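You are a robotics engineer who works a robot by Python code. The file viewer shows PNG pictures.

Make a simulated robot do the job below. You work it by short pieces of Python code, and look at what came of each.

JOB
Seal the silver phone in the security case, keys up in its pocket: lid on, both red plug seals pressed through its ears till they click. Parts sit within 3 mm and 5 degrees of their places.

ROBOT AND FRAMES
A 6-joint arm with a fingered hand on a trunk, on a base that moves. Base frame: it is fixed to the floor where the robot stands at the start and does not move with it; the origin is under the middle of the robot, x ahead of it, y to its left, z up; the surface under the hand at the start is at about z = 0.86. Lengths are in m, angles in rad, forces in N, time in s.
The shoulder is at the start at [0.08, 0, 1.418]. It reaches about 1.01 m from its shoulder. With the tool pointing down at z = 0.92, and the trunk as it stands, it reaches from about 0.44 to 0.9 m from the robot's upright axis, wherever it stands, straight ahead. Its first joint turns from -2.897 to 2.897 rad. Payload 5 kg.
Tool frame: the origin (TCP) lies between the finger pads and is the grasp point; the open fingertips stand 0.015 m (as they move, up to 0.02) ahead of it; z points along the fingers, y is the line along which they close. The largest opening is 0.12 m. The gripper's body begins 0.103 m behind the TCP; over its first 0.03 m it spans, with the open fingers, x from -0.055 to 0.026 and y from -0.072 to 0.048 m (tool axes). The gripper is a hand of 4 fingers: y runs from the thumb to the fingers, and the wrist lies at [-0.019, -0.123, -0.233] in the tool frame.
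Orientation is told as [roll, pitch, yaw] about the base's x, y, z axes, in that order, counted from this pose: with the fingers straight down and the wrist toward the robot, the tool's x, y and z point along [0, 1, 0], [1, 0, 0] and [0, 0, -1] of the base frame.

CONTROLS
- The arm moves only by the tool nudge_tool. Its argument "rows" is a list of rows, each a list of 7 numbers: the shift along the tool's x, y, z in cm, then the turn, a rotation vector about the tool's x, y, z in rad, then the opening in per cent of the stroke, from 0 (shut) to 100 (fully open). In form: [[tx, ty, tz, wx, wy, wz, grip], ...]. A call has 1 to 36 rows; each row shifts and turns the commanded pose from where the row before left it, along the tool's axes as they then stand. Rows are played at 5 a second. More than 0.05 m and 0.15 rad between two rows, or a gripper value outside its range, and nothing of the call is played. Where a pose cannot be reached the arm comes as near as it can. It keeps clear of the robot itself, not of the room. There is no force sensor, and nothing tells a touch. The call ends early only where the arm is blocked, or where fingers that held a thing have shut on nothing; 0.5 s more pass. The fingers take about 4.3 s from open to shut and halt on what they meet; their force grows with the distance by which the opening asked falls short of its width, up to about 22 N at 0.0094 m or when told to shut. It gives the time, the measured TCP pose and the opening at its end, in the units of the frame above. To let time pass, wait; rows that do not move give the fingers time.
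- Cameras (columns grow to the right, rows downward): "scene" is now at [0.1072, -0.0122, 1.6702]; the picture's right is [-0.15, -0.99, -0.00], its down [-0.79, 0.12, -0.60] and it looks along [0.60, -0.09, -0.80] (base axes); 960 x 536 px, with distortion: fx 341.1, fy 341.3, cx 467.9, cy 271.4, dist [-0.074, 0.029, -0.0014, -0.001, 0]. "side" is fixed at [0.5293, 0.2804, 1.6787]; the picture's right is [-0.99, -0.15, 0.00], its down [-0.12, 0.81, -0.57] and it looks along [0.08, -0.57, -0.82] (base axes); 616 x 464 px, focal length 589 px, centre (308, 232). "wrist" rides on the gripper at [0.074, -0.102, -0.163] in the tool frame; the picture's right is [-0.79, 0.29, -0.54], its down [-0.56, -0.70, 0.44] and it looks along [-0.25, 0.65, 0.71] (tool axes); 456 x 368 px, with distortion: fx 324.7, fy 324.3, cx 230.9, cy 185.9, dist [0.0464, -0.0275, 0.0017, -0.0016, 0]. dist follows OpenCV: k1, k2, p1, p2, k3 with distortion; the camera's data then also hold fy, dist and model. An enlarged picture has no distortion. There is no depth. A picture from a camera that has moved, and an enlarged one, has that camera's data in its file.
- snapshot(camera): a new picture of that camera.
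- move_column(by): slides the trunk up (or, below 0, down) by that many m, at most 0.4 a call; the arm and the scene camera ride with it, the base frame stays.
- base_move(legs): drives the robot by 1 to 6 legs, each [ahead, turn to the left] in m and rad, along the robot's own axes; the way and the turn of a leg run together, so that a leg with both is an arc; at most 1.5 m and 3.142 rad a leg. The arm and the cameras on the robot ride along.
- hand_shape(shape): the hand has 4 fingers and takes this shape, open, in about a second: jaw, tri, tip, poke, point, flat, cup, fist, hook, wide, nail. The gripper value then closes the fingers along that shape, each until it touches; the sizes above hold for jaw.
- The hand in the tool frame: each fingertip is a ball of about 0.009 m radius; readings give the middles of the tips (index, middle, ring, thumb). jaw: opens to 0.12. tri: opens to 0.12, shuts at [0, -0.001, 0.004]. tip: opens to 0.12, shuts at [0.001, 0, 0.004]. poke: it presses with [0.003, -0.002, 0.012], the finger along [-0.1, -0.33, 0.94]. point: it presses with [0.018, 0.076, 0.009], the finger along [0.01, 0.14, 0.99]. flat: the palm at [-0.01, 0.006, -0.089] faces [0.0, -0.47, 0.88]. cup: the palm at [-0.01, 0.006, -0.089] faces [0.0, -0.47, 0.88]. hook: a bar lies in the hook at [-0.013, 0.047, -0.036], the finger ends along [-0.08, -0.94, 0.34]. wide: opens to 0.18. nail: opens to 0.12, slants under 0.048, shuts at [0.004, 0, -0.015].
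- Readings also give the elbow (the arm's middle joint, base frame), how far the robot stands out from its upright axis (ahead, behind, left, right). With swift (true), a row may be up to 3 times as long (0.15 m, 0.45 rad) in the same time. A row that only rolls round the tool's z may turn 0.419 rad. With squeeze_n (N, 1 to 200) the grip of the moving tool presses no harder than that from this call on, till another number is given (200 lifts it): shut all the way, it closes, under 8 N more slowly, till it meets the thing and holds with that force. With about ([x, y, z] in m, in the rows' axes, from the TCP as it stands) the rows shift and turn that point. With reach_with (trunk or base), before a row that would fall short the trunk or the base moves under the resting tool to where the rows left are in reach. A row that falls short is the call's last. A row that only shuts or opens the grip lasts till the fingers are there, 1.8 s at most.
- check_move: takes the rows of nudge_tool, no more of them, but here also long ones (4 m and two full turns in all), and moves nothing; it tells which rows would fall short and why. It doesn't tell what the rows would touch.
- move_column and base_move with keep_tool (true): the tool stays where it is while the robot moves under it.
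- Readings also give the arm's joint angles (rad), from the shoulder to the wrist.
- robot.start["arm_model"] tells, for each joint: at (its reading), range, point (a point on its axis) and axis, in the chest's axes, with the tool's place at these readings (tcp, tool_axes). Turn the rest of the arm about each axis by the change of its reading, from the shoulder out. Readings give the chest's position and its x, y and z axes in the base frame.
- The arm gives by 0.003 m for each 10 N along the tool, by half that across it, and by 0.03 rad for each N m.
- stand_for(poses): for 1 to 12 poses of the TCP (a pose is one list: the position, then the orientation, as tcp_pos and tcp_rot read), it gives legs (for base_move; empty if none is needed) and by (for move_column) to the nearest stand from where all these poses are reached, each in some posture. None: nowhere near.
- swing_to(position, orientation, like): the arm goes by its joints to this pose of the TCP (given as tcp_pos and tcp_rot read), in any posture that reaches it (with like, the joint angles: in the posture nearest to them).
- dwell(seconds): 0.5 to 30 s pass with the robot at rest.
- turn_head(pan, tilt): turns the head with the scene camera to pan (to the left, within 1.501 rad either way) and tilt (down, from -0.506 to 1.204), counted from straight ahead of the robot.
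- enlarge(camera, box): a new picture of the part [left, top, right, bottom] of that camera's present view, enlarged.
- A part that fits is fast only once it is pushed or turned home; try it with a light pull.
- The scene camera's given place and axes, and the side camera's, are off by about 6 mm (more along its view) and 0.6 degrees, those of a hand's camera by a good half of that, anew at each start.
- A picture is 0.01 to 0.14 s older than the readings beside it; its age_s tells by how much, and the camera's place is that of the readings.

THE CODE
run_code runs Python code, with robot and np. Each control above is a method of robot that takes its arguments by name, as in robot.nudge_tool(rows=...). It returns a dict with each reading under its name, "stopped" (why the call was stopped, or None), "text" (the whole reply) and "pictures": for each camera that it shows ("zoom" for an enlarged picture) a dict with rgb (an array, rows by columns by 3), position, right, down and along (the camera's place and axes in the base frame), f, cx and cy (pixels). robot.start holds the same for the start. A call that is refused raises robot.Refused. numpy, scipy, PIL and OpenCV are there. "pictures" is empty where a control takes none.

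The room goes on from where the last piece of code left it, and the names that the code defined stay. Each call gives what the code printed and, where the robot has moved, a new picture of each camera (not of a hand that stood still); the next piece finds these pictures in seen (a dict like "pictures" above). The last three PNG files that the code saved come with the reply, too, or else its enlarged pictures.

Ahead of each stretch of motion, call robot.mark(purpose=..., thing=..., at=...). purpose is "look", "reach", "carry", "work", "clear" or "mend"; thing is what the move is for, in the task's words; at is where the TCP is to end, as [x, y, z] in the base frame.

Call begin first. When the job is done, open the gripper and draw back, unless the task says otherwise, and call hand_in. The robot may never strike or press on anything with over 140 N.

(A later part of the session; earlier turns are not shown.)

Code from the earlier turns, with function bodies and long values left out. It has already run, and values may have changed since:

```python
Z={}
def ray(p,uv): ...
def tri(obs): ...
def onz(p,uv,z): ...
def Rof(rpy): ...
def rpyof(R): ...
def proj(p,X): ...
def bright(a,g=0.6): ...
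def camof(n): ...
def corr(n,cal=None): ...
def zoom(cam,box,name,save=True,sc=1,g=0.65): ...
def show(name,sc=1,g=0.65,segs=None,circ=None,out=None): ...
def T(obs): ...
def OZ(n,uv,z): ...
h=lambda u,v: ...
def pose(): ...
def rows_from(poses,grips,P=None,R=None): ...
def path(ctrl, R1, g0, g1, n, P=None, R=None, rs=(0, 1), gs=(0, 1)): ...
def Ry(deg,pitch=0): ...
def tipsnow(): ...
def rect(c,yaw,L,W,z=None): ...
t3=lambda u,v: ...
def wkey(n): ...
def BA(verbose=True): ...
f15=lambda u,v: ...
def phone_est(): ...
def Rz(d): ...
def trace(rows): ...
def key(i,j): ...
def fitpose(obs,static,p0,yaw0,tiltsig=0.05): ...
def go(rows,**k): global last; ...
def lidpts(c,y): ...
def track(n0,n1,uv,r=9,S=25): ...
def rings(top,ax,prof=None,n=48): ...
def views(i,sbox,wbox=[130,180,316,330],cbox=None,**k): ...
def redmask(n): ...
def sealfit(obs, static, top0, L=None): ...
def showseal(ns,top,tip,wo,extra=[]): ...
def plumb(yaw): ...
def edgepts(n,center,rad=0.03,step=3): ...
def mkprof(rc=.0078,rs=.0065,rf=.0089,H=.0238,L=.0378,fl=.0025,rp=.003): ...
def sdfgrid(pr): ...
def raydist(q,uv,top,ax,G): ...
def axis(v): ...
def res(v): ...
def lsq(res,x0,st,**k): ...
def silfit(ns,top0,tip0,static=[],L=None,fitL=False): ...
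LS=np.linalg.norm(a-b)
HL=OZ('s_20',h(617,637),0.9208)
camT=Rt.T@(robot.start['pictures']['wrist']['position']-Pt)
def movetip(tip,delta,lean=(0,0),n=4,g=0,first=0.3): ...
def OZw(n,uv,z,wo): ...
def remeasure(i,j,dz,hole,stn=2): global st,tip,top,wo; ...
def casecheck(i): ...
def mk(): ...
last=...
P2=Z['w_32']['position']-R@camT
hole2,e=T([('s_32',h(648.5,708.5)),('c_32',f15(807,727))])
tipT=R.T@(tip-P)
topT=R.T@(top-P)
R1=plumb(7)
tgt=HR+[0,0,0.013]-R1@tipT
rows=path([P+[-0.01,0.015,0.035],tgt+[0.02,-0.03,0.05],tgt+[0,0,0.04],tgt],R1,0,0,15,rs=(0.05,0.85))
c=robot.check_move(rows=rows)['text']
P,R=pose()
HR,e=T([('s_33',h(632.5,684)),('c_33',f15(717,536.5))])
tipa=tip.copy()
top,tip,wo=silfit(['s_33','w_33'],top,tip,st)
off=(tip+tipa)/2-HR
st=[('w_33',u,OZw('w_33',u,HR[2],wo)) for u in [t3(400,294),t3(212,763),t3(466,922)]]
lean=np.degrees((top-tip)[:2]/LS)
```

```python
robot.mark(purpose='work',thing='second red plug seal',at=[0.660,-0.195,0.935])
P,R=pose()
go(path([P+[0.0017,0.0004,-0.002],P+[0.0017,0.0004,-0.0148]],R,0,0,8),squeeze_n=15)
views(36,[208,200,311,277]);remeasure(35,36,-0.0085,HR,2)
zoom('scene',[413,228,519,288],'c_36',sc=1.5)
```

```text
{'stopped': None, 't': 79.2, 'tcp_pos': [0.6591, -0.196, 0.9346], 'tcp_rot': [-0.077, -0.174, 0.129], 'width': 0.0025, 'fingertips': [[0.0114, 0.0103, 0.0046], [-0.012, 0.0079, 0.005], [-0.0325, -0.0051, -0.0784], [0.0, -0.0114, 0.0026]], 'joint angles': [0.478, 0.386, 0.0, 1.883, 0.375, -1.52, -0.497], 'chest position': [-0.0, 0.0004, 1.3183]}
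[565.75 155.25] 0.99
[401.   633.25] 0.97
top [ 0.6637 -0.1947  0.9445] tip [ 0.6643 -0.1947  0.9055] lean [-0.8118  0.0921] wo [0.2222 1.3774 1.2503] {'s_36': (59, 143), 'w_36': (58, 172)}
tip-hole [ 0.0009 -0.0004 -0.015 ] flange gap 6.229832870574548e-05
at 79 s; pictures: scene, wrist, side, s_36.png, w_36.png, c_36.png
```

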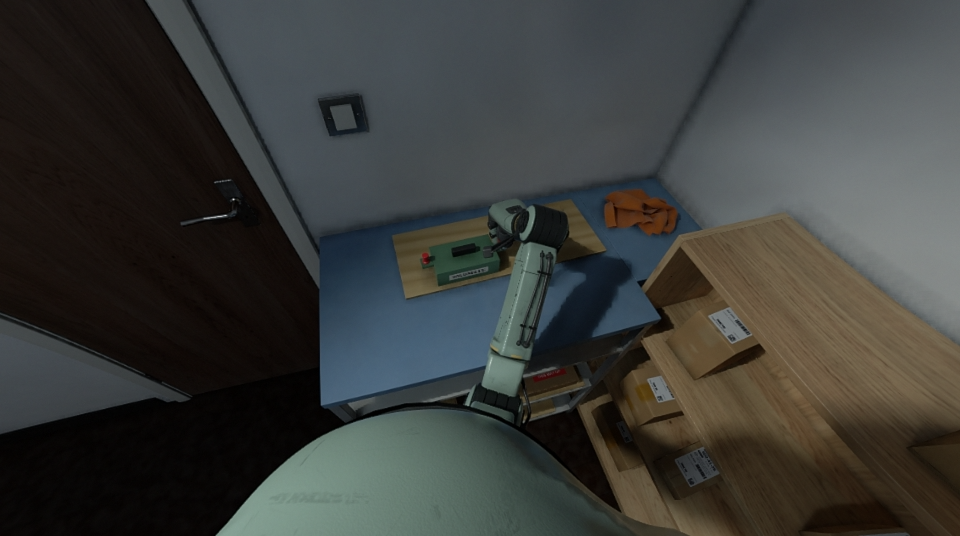

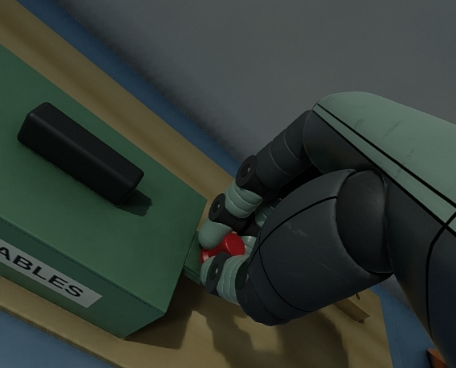

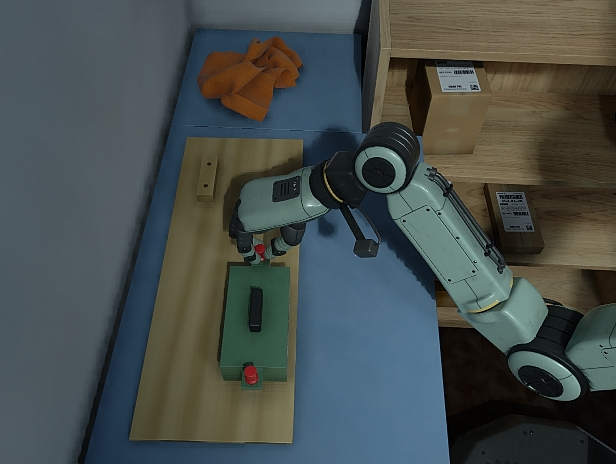

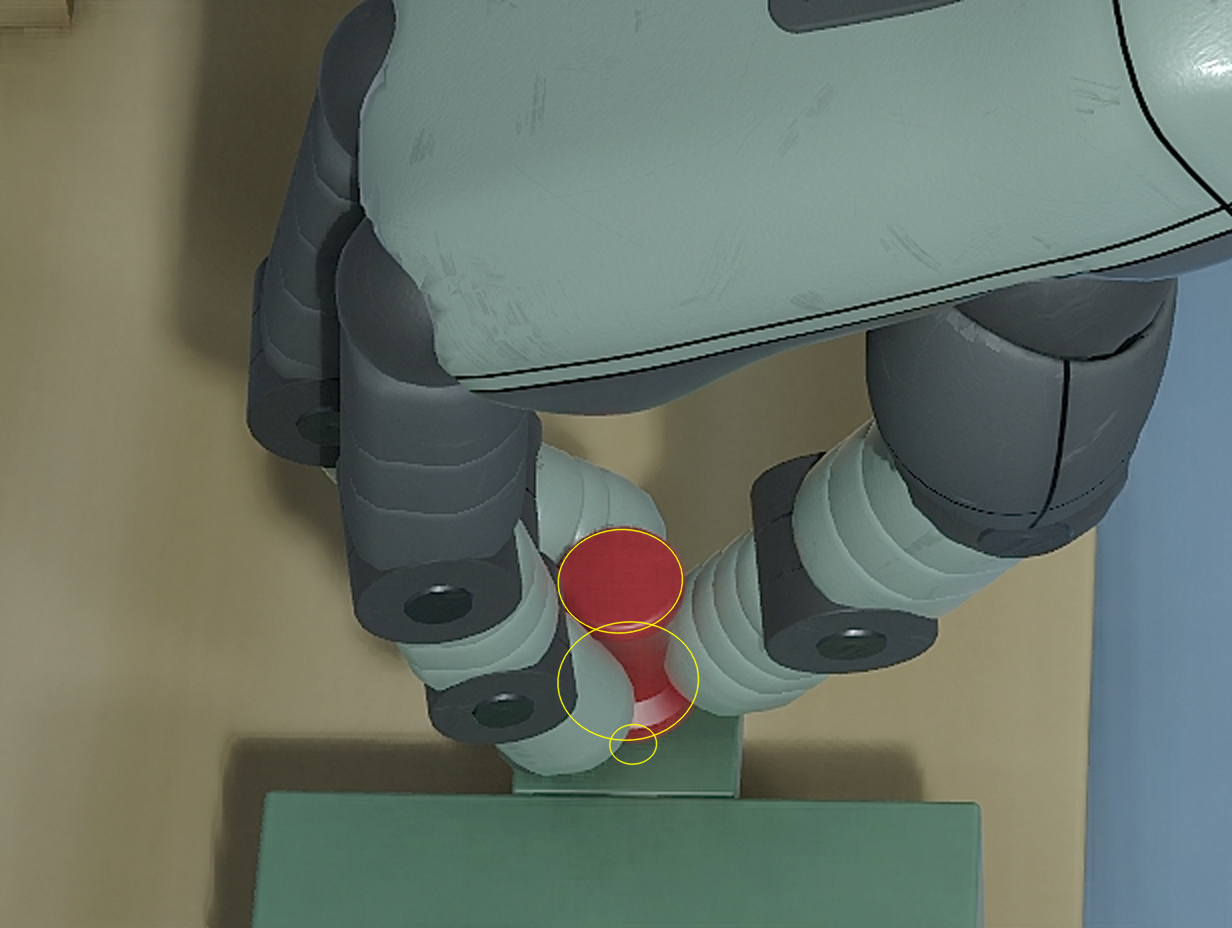

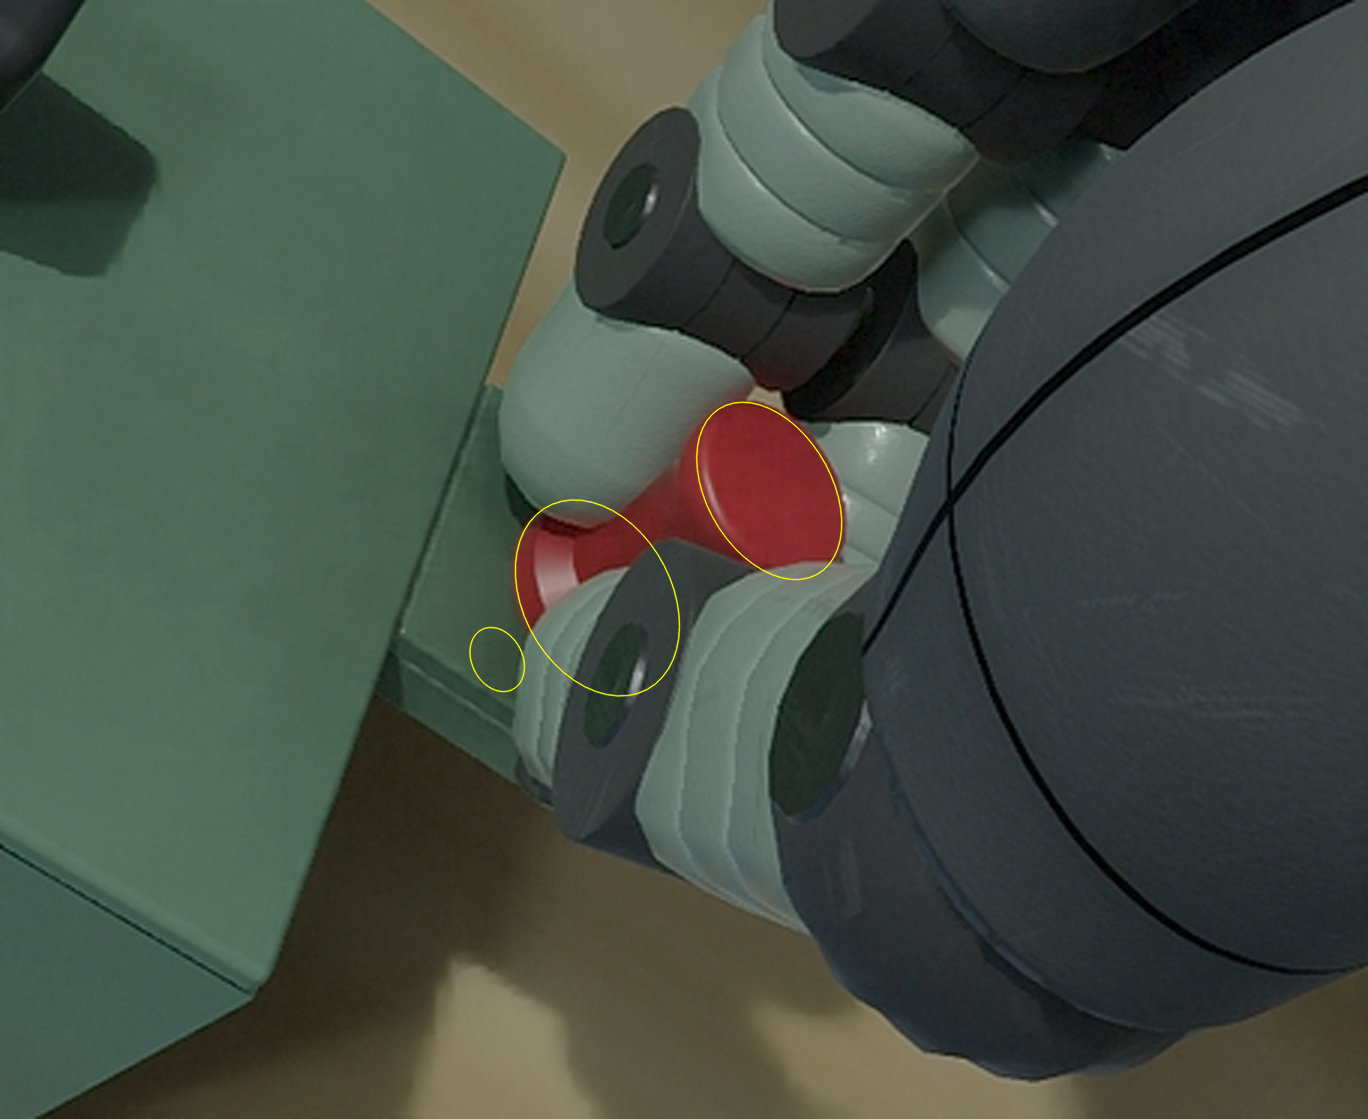

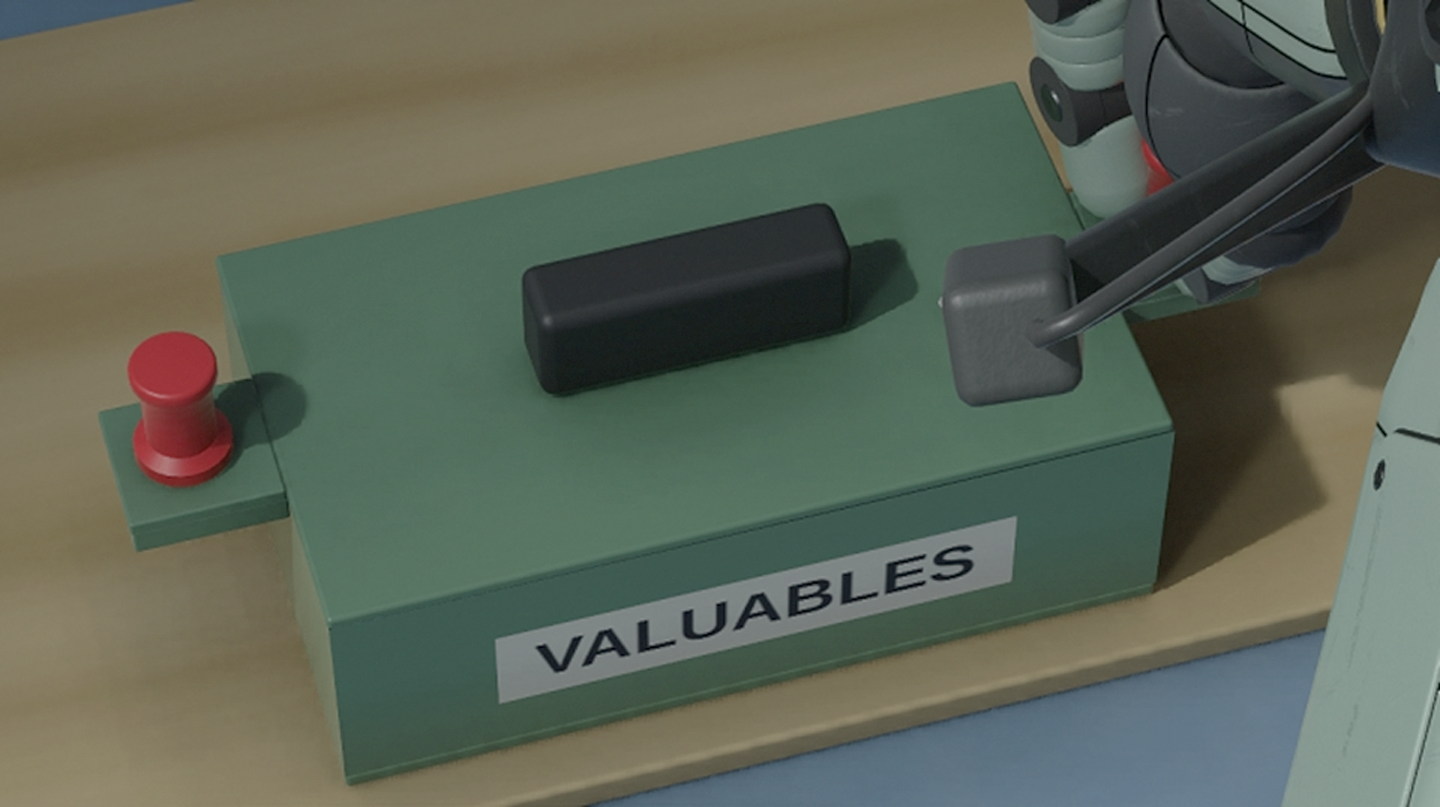

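```python
P,R=pose()
go(path([P+[0.0007,0,0.012]],R,0,0,6),squeeze_n=6)
views(37,[208,200,311,277]);remeasure(36,37,0.0005,HR,2)
zoom('scene',[413,228,519,288],'c_37',sc=1.5)
```

```text
{'stopped': None, 't': 80.8, 'tcp_pos': [0.6618, -0.1941, 0.9391], 'tcp_rot': [-0.074, -0.168, 0.13], 'width': 0.0022, 'fingertips': [[0.0111, 0.0094, 0.0056], [-0.0112, 0.0085, 0.0039], [-0.0325, -0.0051, -0.0784], [-0.0002, -0.0136, 0.0037]], 'joint angles': [0.475, 0.393, 0.0, 1.888, 0.374, -1.538, -0.49], 'chest position': [0.0011, -0.002, 1.3187]}
[556.   170.25] 1.0
[389. 652.] 0.97
top [ 0.6643 -0.1949  0.944 ] tip [ 0.6651 -0.1948  0.905 ] lean [-1.1511 -0.089 ] wo [-0.1249  1.6512  1.7204] {'s_37': (70, 153), 'w_37': (58, 152)}
tip-hole [ 0.0017 -0.0005 -0.0155] flange gap -0.0004407755594673102
at 81 s; pictures: scene, wrist, side, s_37.png, w_37.png, c_37.png
```

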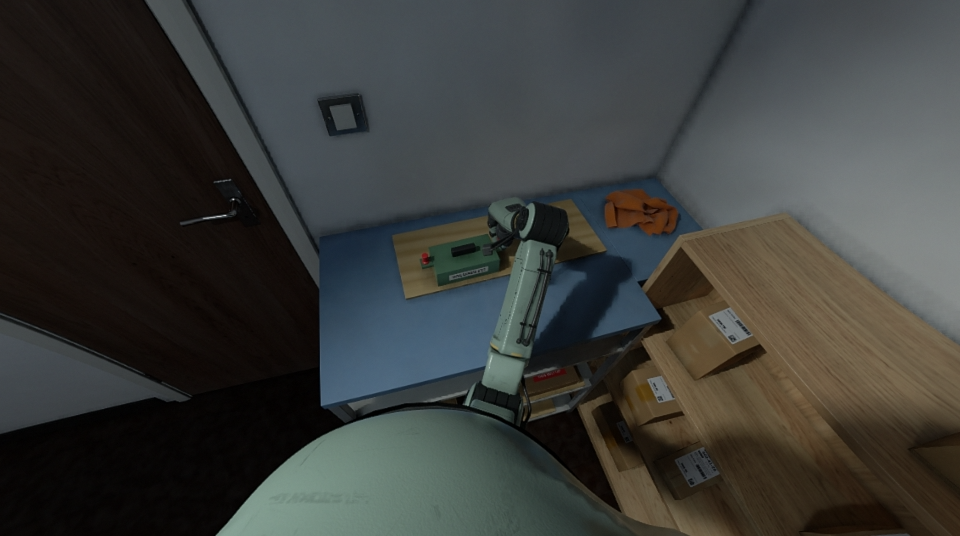

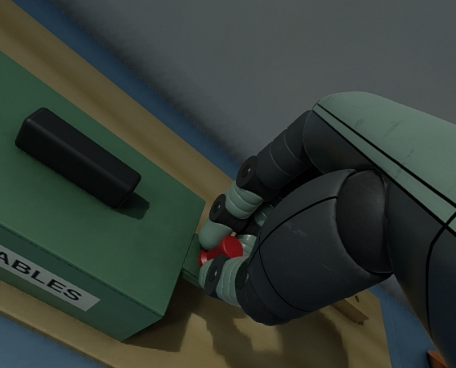

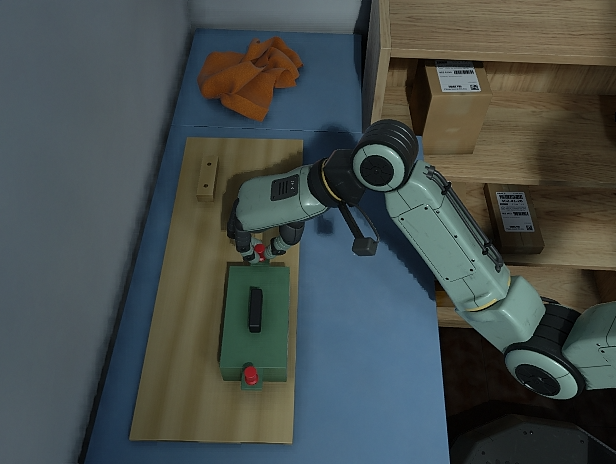

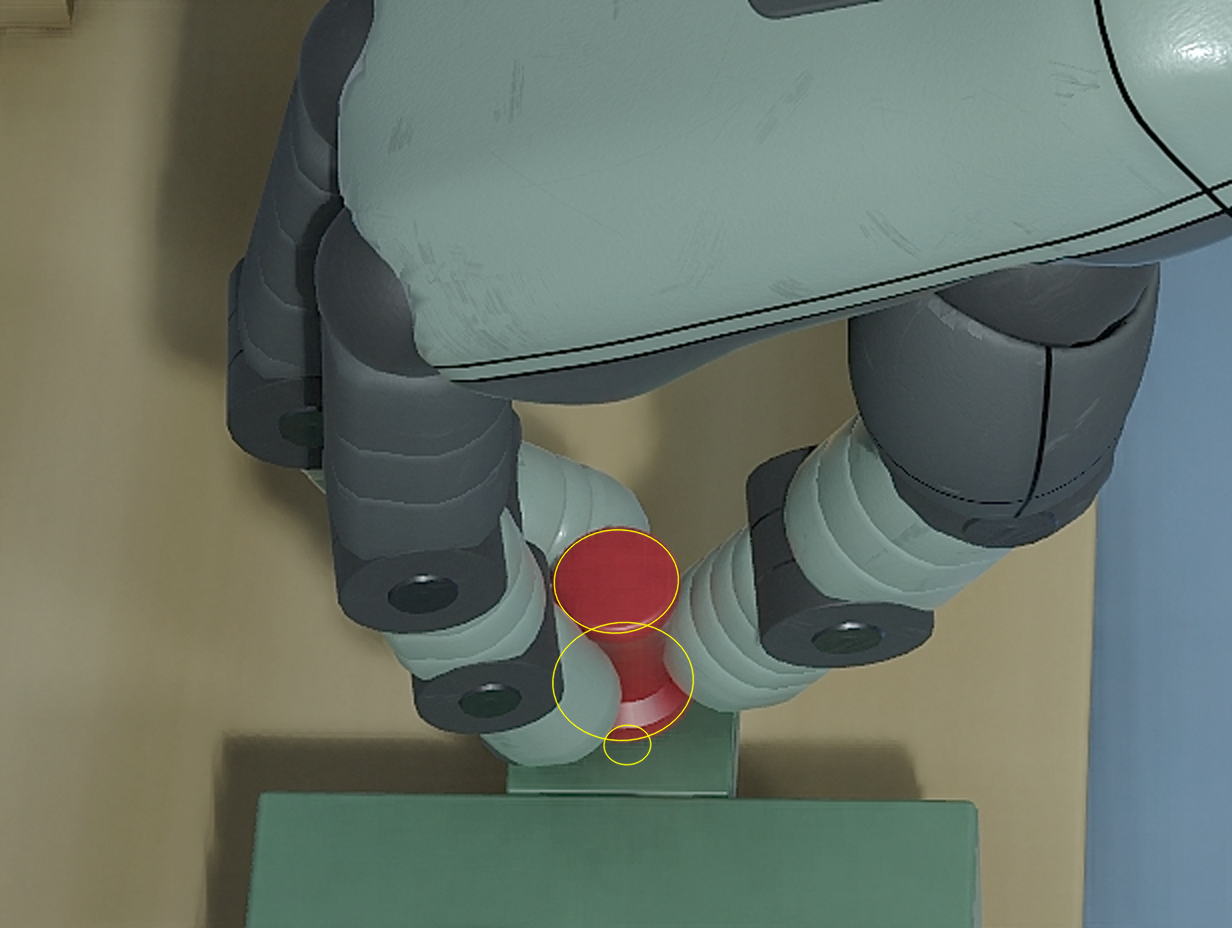

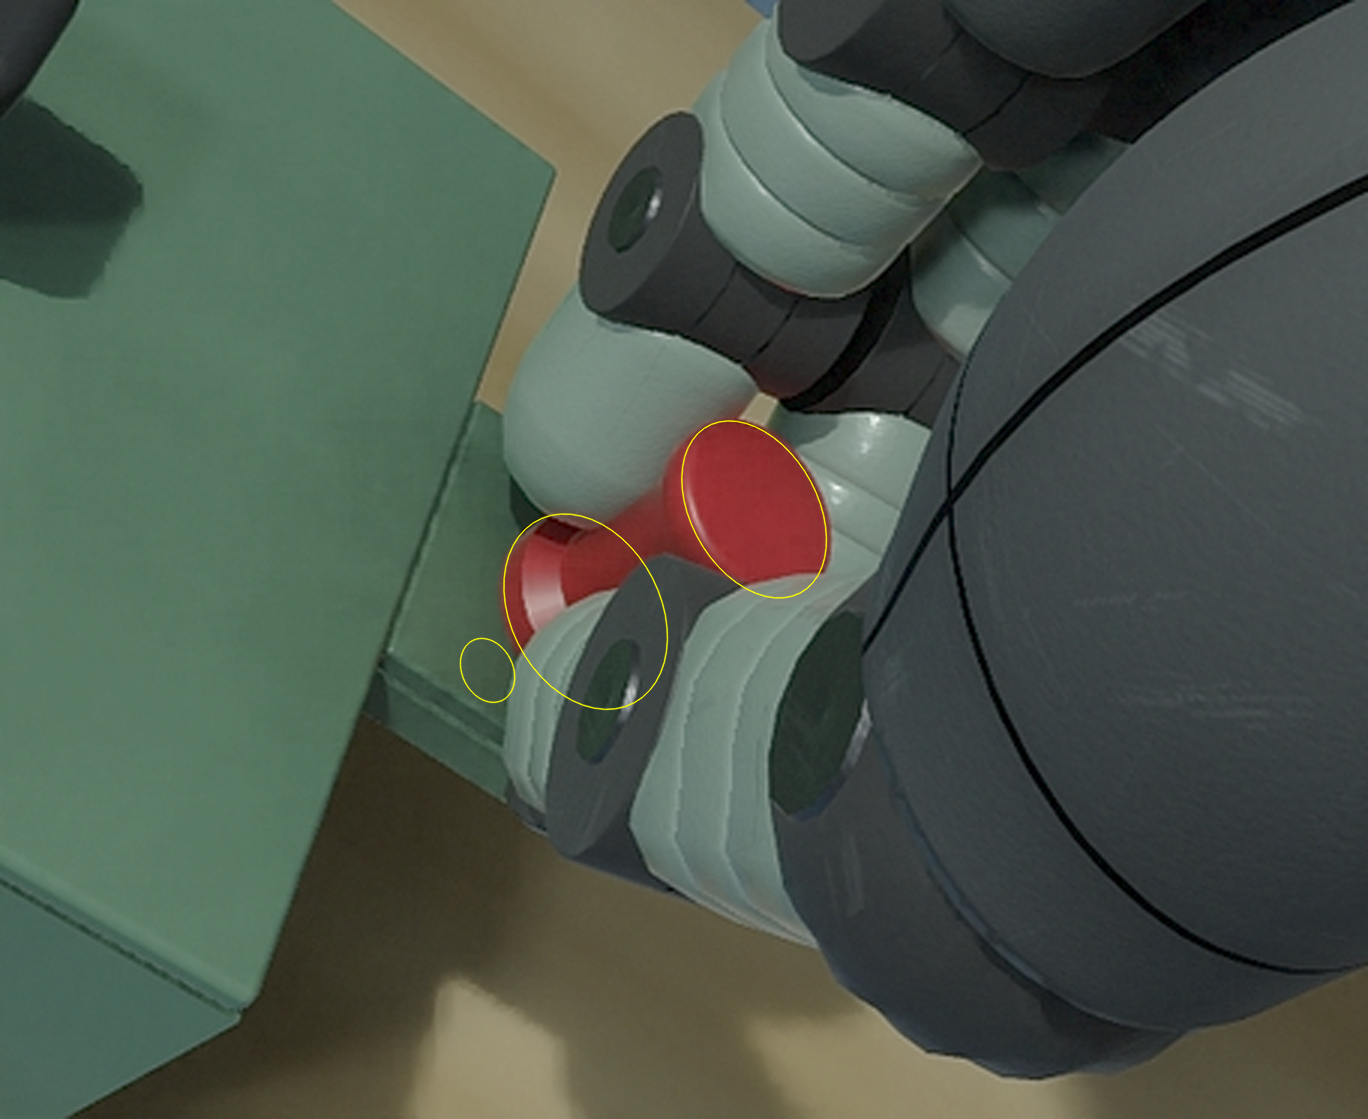

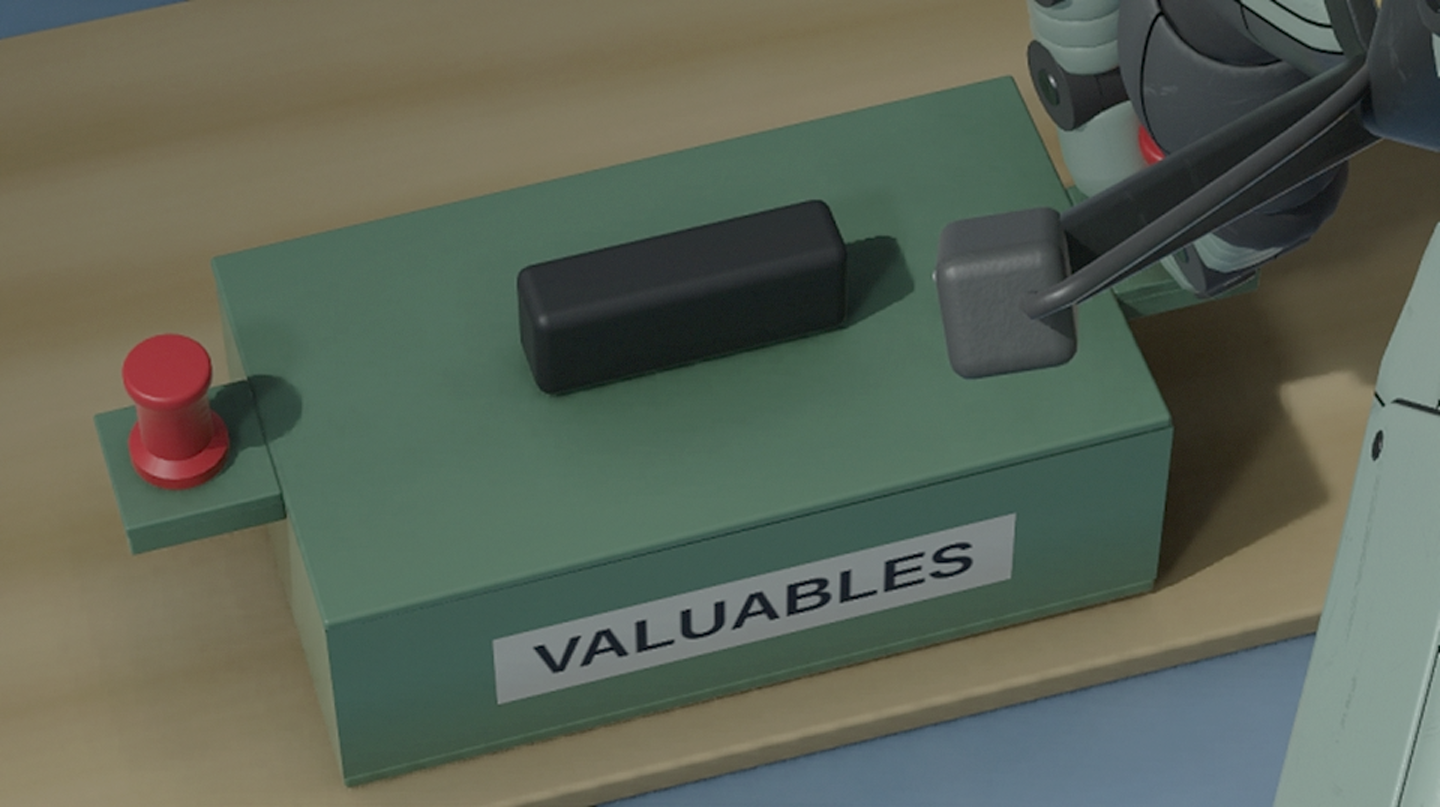

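```python
tgt=np.array([0.66,-0.29,1.05])
robot.mark(purpose='clear',thing='second red plug seal',at=[float(x) for x in tgt])
P,R=pose();d=[float(x) for x in R.T@np.array([-0.0005,0,-0.0022])*100]
go([d+[0,0,0,0],d+[0,0,0,6],[0,0,0,0,0,0,24]])
P,R=pose()
rows=path([P+[0,0,0.06],P+[0,0,0.10],tgt],Ry(5),24,100,16,rs=(0.25,1),gs=(0.05,1))
c=robot.check_move(rows=rows)['text'];print(c)
if c.startswith('every'):
    go(rows)
    zoom('side',[208,200,311,277],'s_38r',save=False);zoom('side',[200,325,303,402],'s_38l',save=False)
    zoom('scene',[413,228,519,288],'c_38',sc=1.5);zoom('side',[175,235,335,395],'s_38',sc=2);zoom('wrist',[0,200,200,368],'w_38',sc=2)
    for n,H in [('s_38l',HL),('s_38r',HR)]:
        t0=np.r_[H[:2],0.9444];silfit([n,'c_38'],t0,t0-[0,0,LS])
```

```text
{'stopped': None, 't': 82.7, 'tcp_pos': [0.66, -0.1964, 0.9375], 'tcp_rot': [-0.076, -0.174, 0.128], 'width': 0.029, 'fingertips': [[0.0113, 0.0243, 0.0045], [-0.0108, 0.0246, 0.0044], [-0.0332, -0.0086, -0.0659], [-0.0001, -0.0231, 0.0022]], 'joint angles': [0.478, 0.389, 0.0, 1.887, 0.377, -1.531, -0.492], 'chest position': [-0.0008, -0.0002, 1.3162]}
every row is in reach
fingertips at the last pose, as now bent (base frame): [[0.684, -0.275, 1.044], [0.686, -0.297, 1.044], [0.656, -0.322, 1.115], [0.637, -0.291, 1.046]]
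{'stopped': None, 't': 86.4, 'tcp_pos': [0.6607, -0.2888, 1.0498], 'tcp_rot': [-0.002, 0.006, 0.091], 'width': 0.1011, 'fingertips': [[0.0122, 0.0595, 0.0044], [-0.0114, 0.059, 0.005], [-0.0332, -0.0086, -0.0659], [0.0006, -0.06, 0.0045]], 'joint angles': [0.604, 0.764, 0.0, 1.667, 0.414, -1.885, -0.456], 'chest position': [-0.0009, -0.0003, 1.3162]}
top [ 0.6385 -0.0042  0.9443] tip [ 0.6386 -0.0043  0.9053] lean [-0.1826  0.2377] wo [-0. -0. -0.] {'s_38l': (129, 148), 'c_38': (117, 137)}
top [ 0.6643 -0.194   0.9448] tip [ 0.6643 -0.1942  0.9057] lean [-0.0846  0.3459] wo [ 0. -0.  0.] {'s_38r': (107, 158), 'c_38': (115, 134)}
at 87 s; pictures: scene, wrist, side, c_38.png, s_38.png, w_38.png
```

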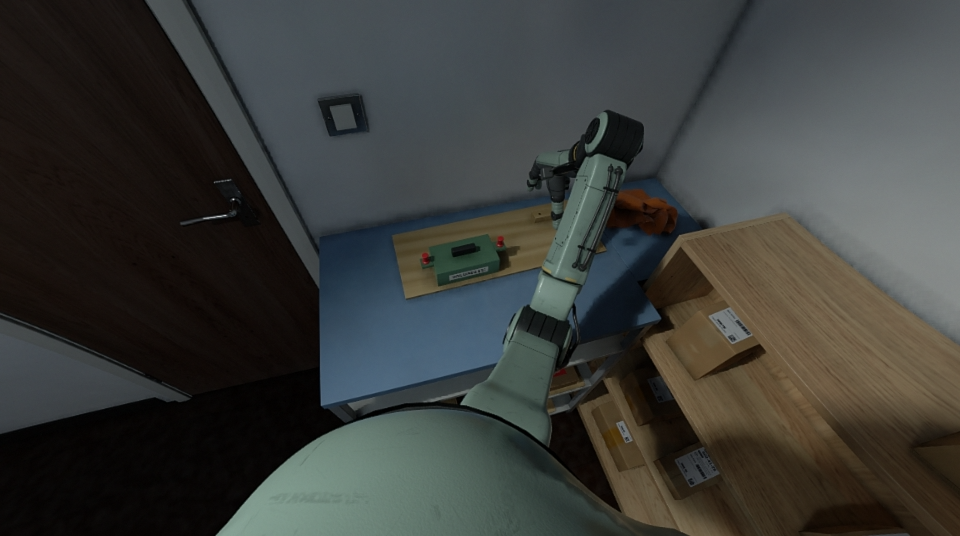

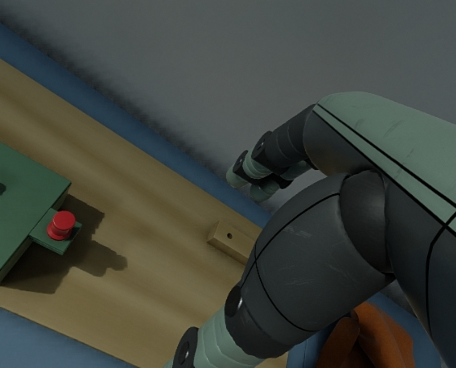

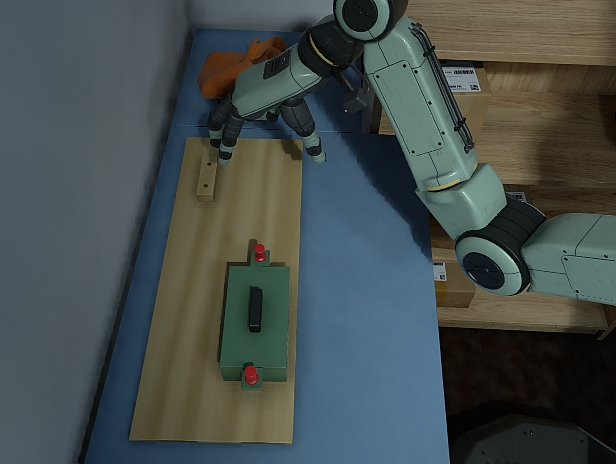

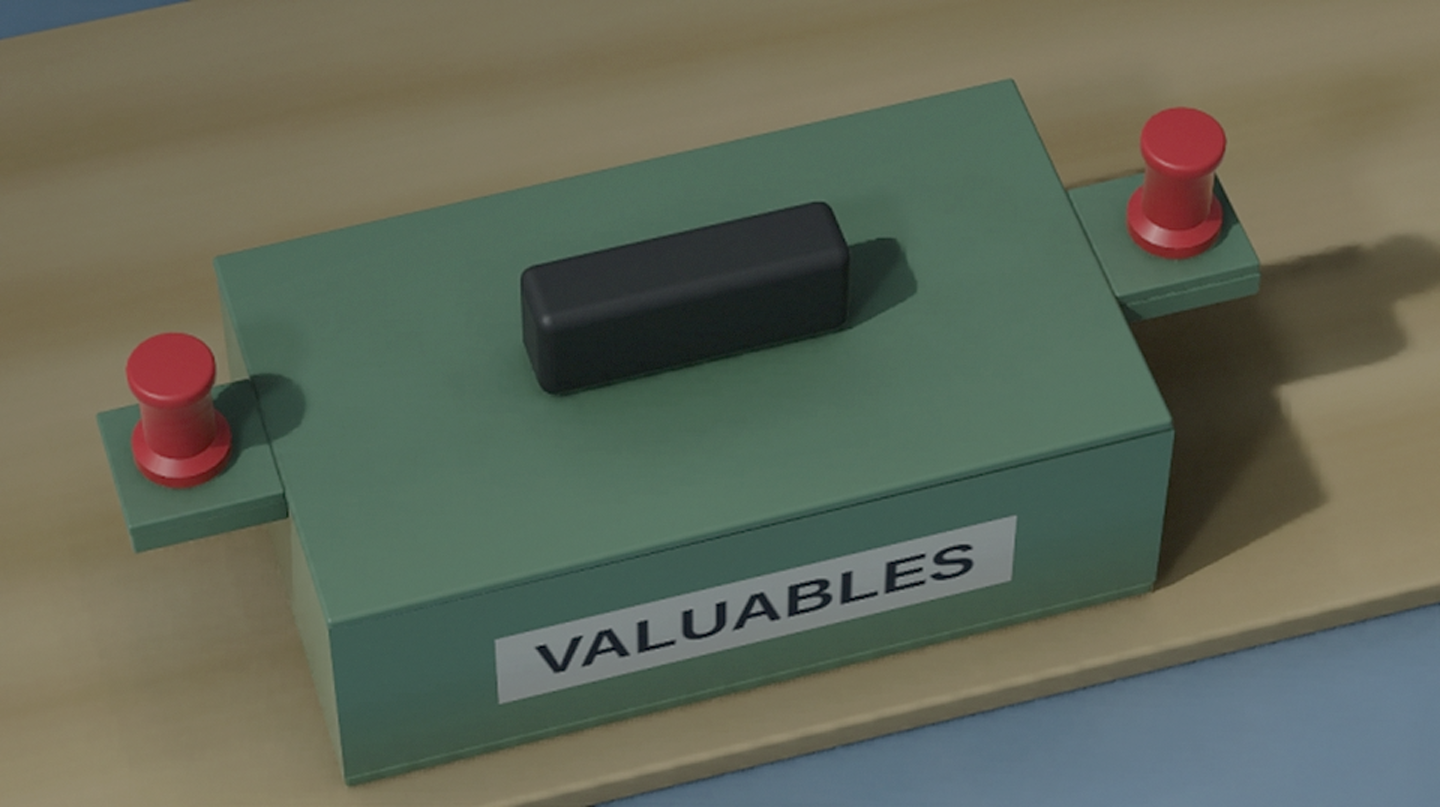

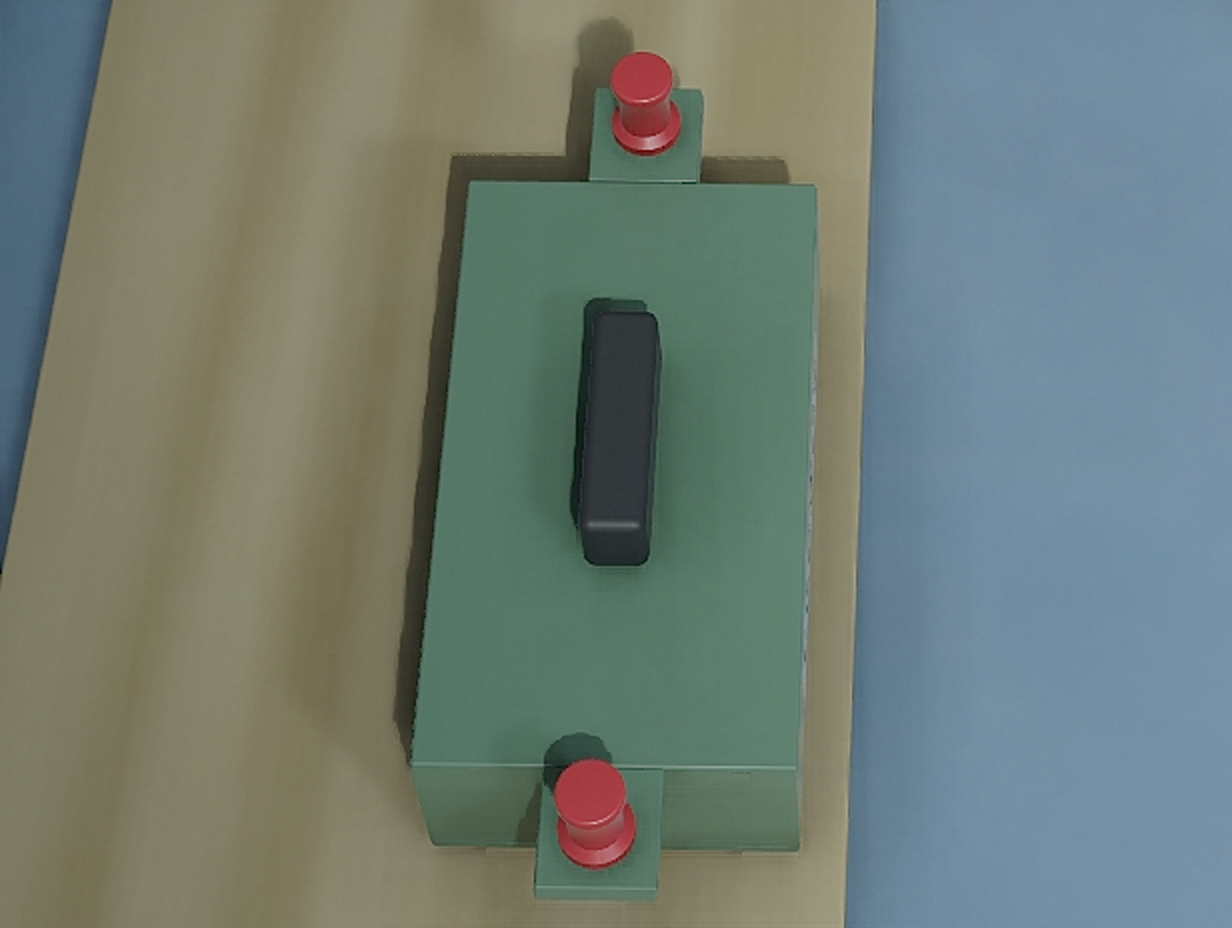

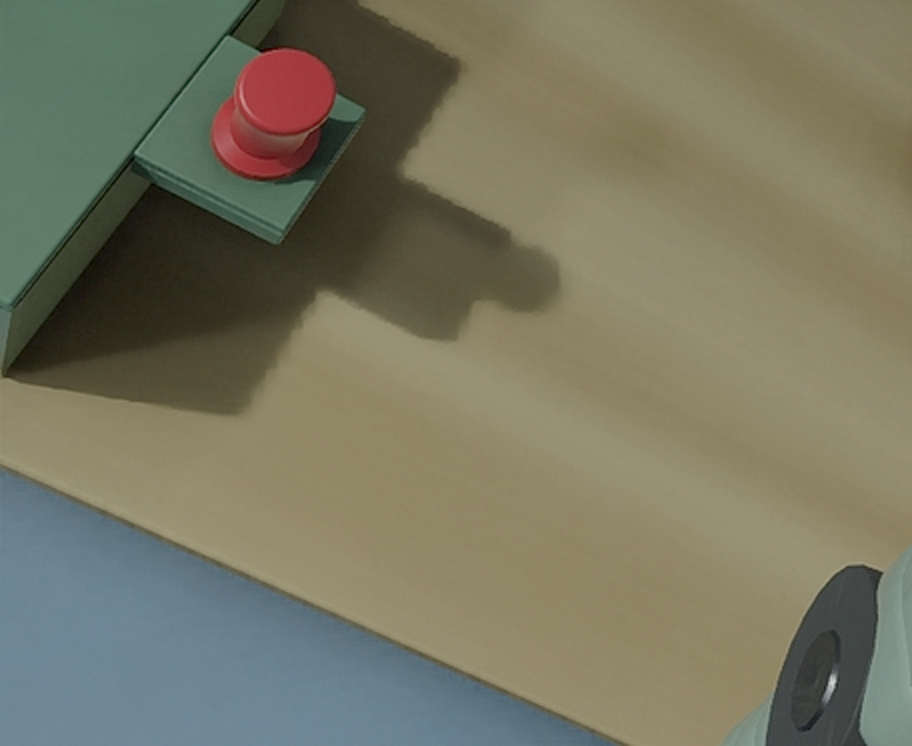

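Request:
hand_in()

```text
Handed in.
```

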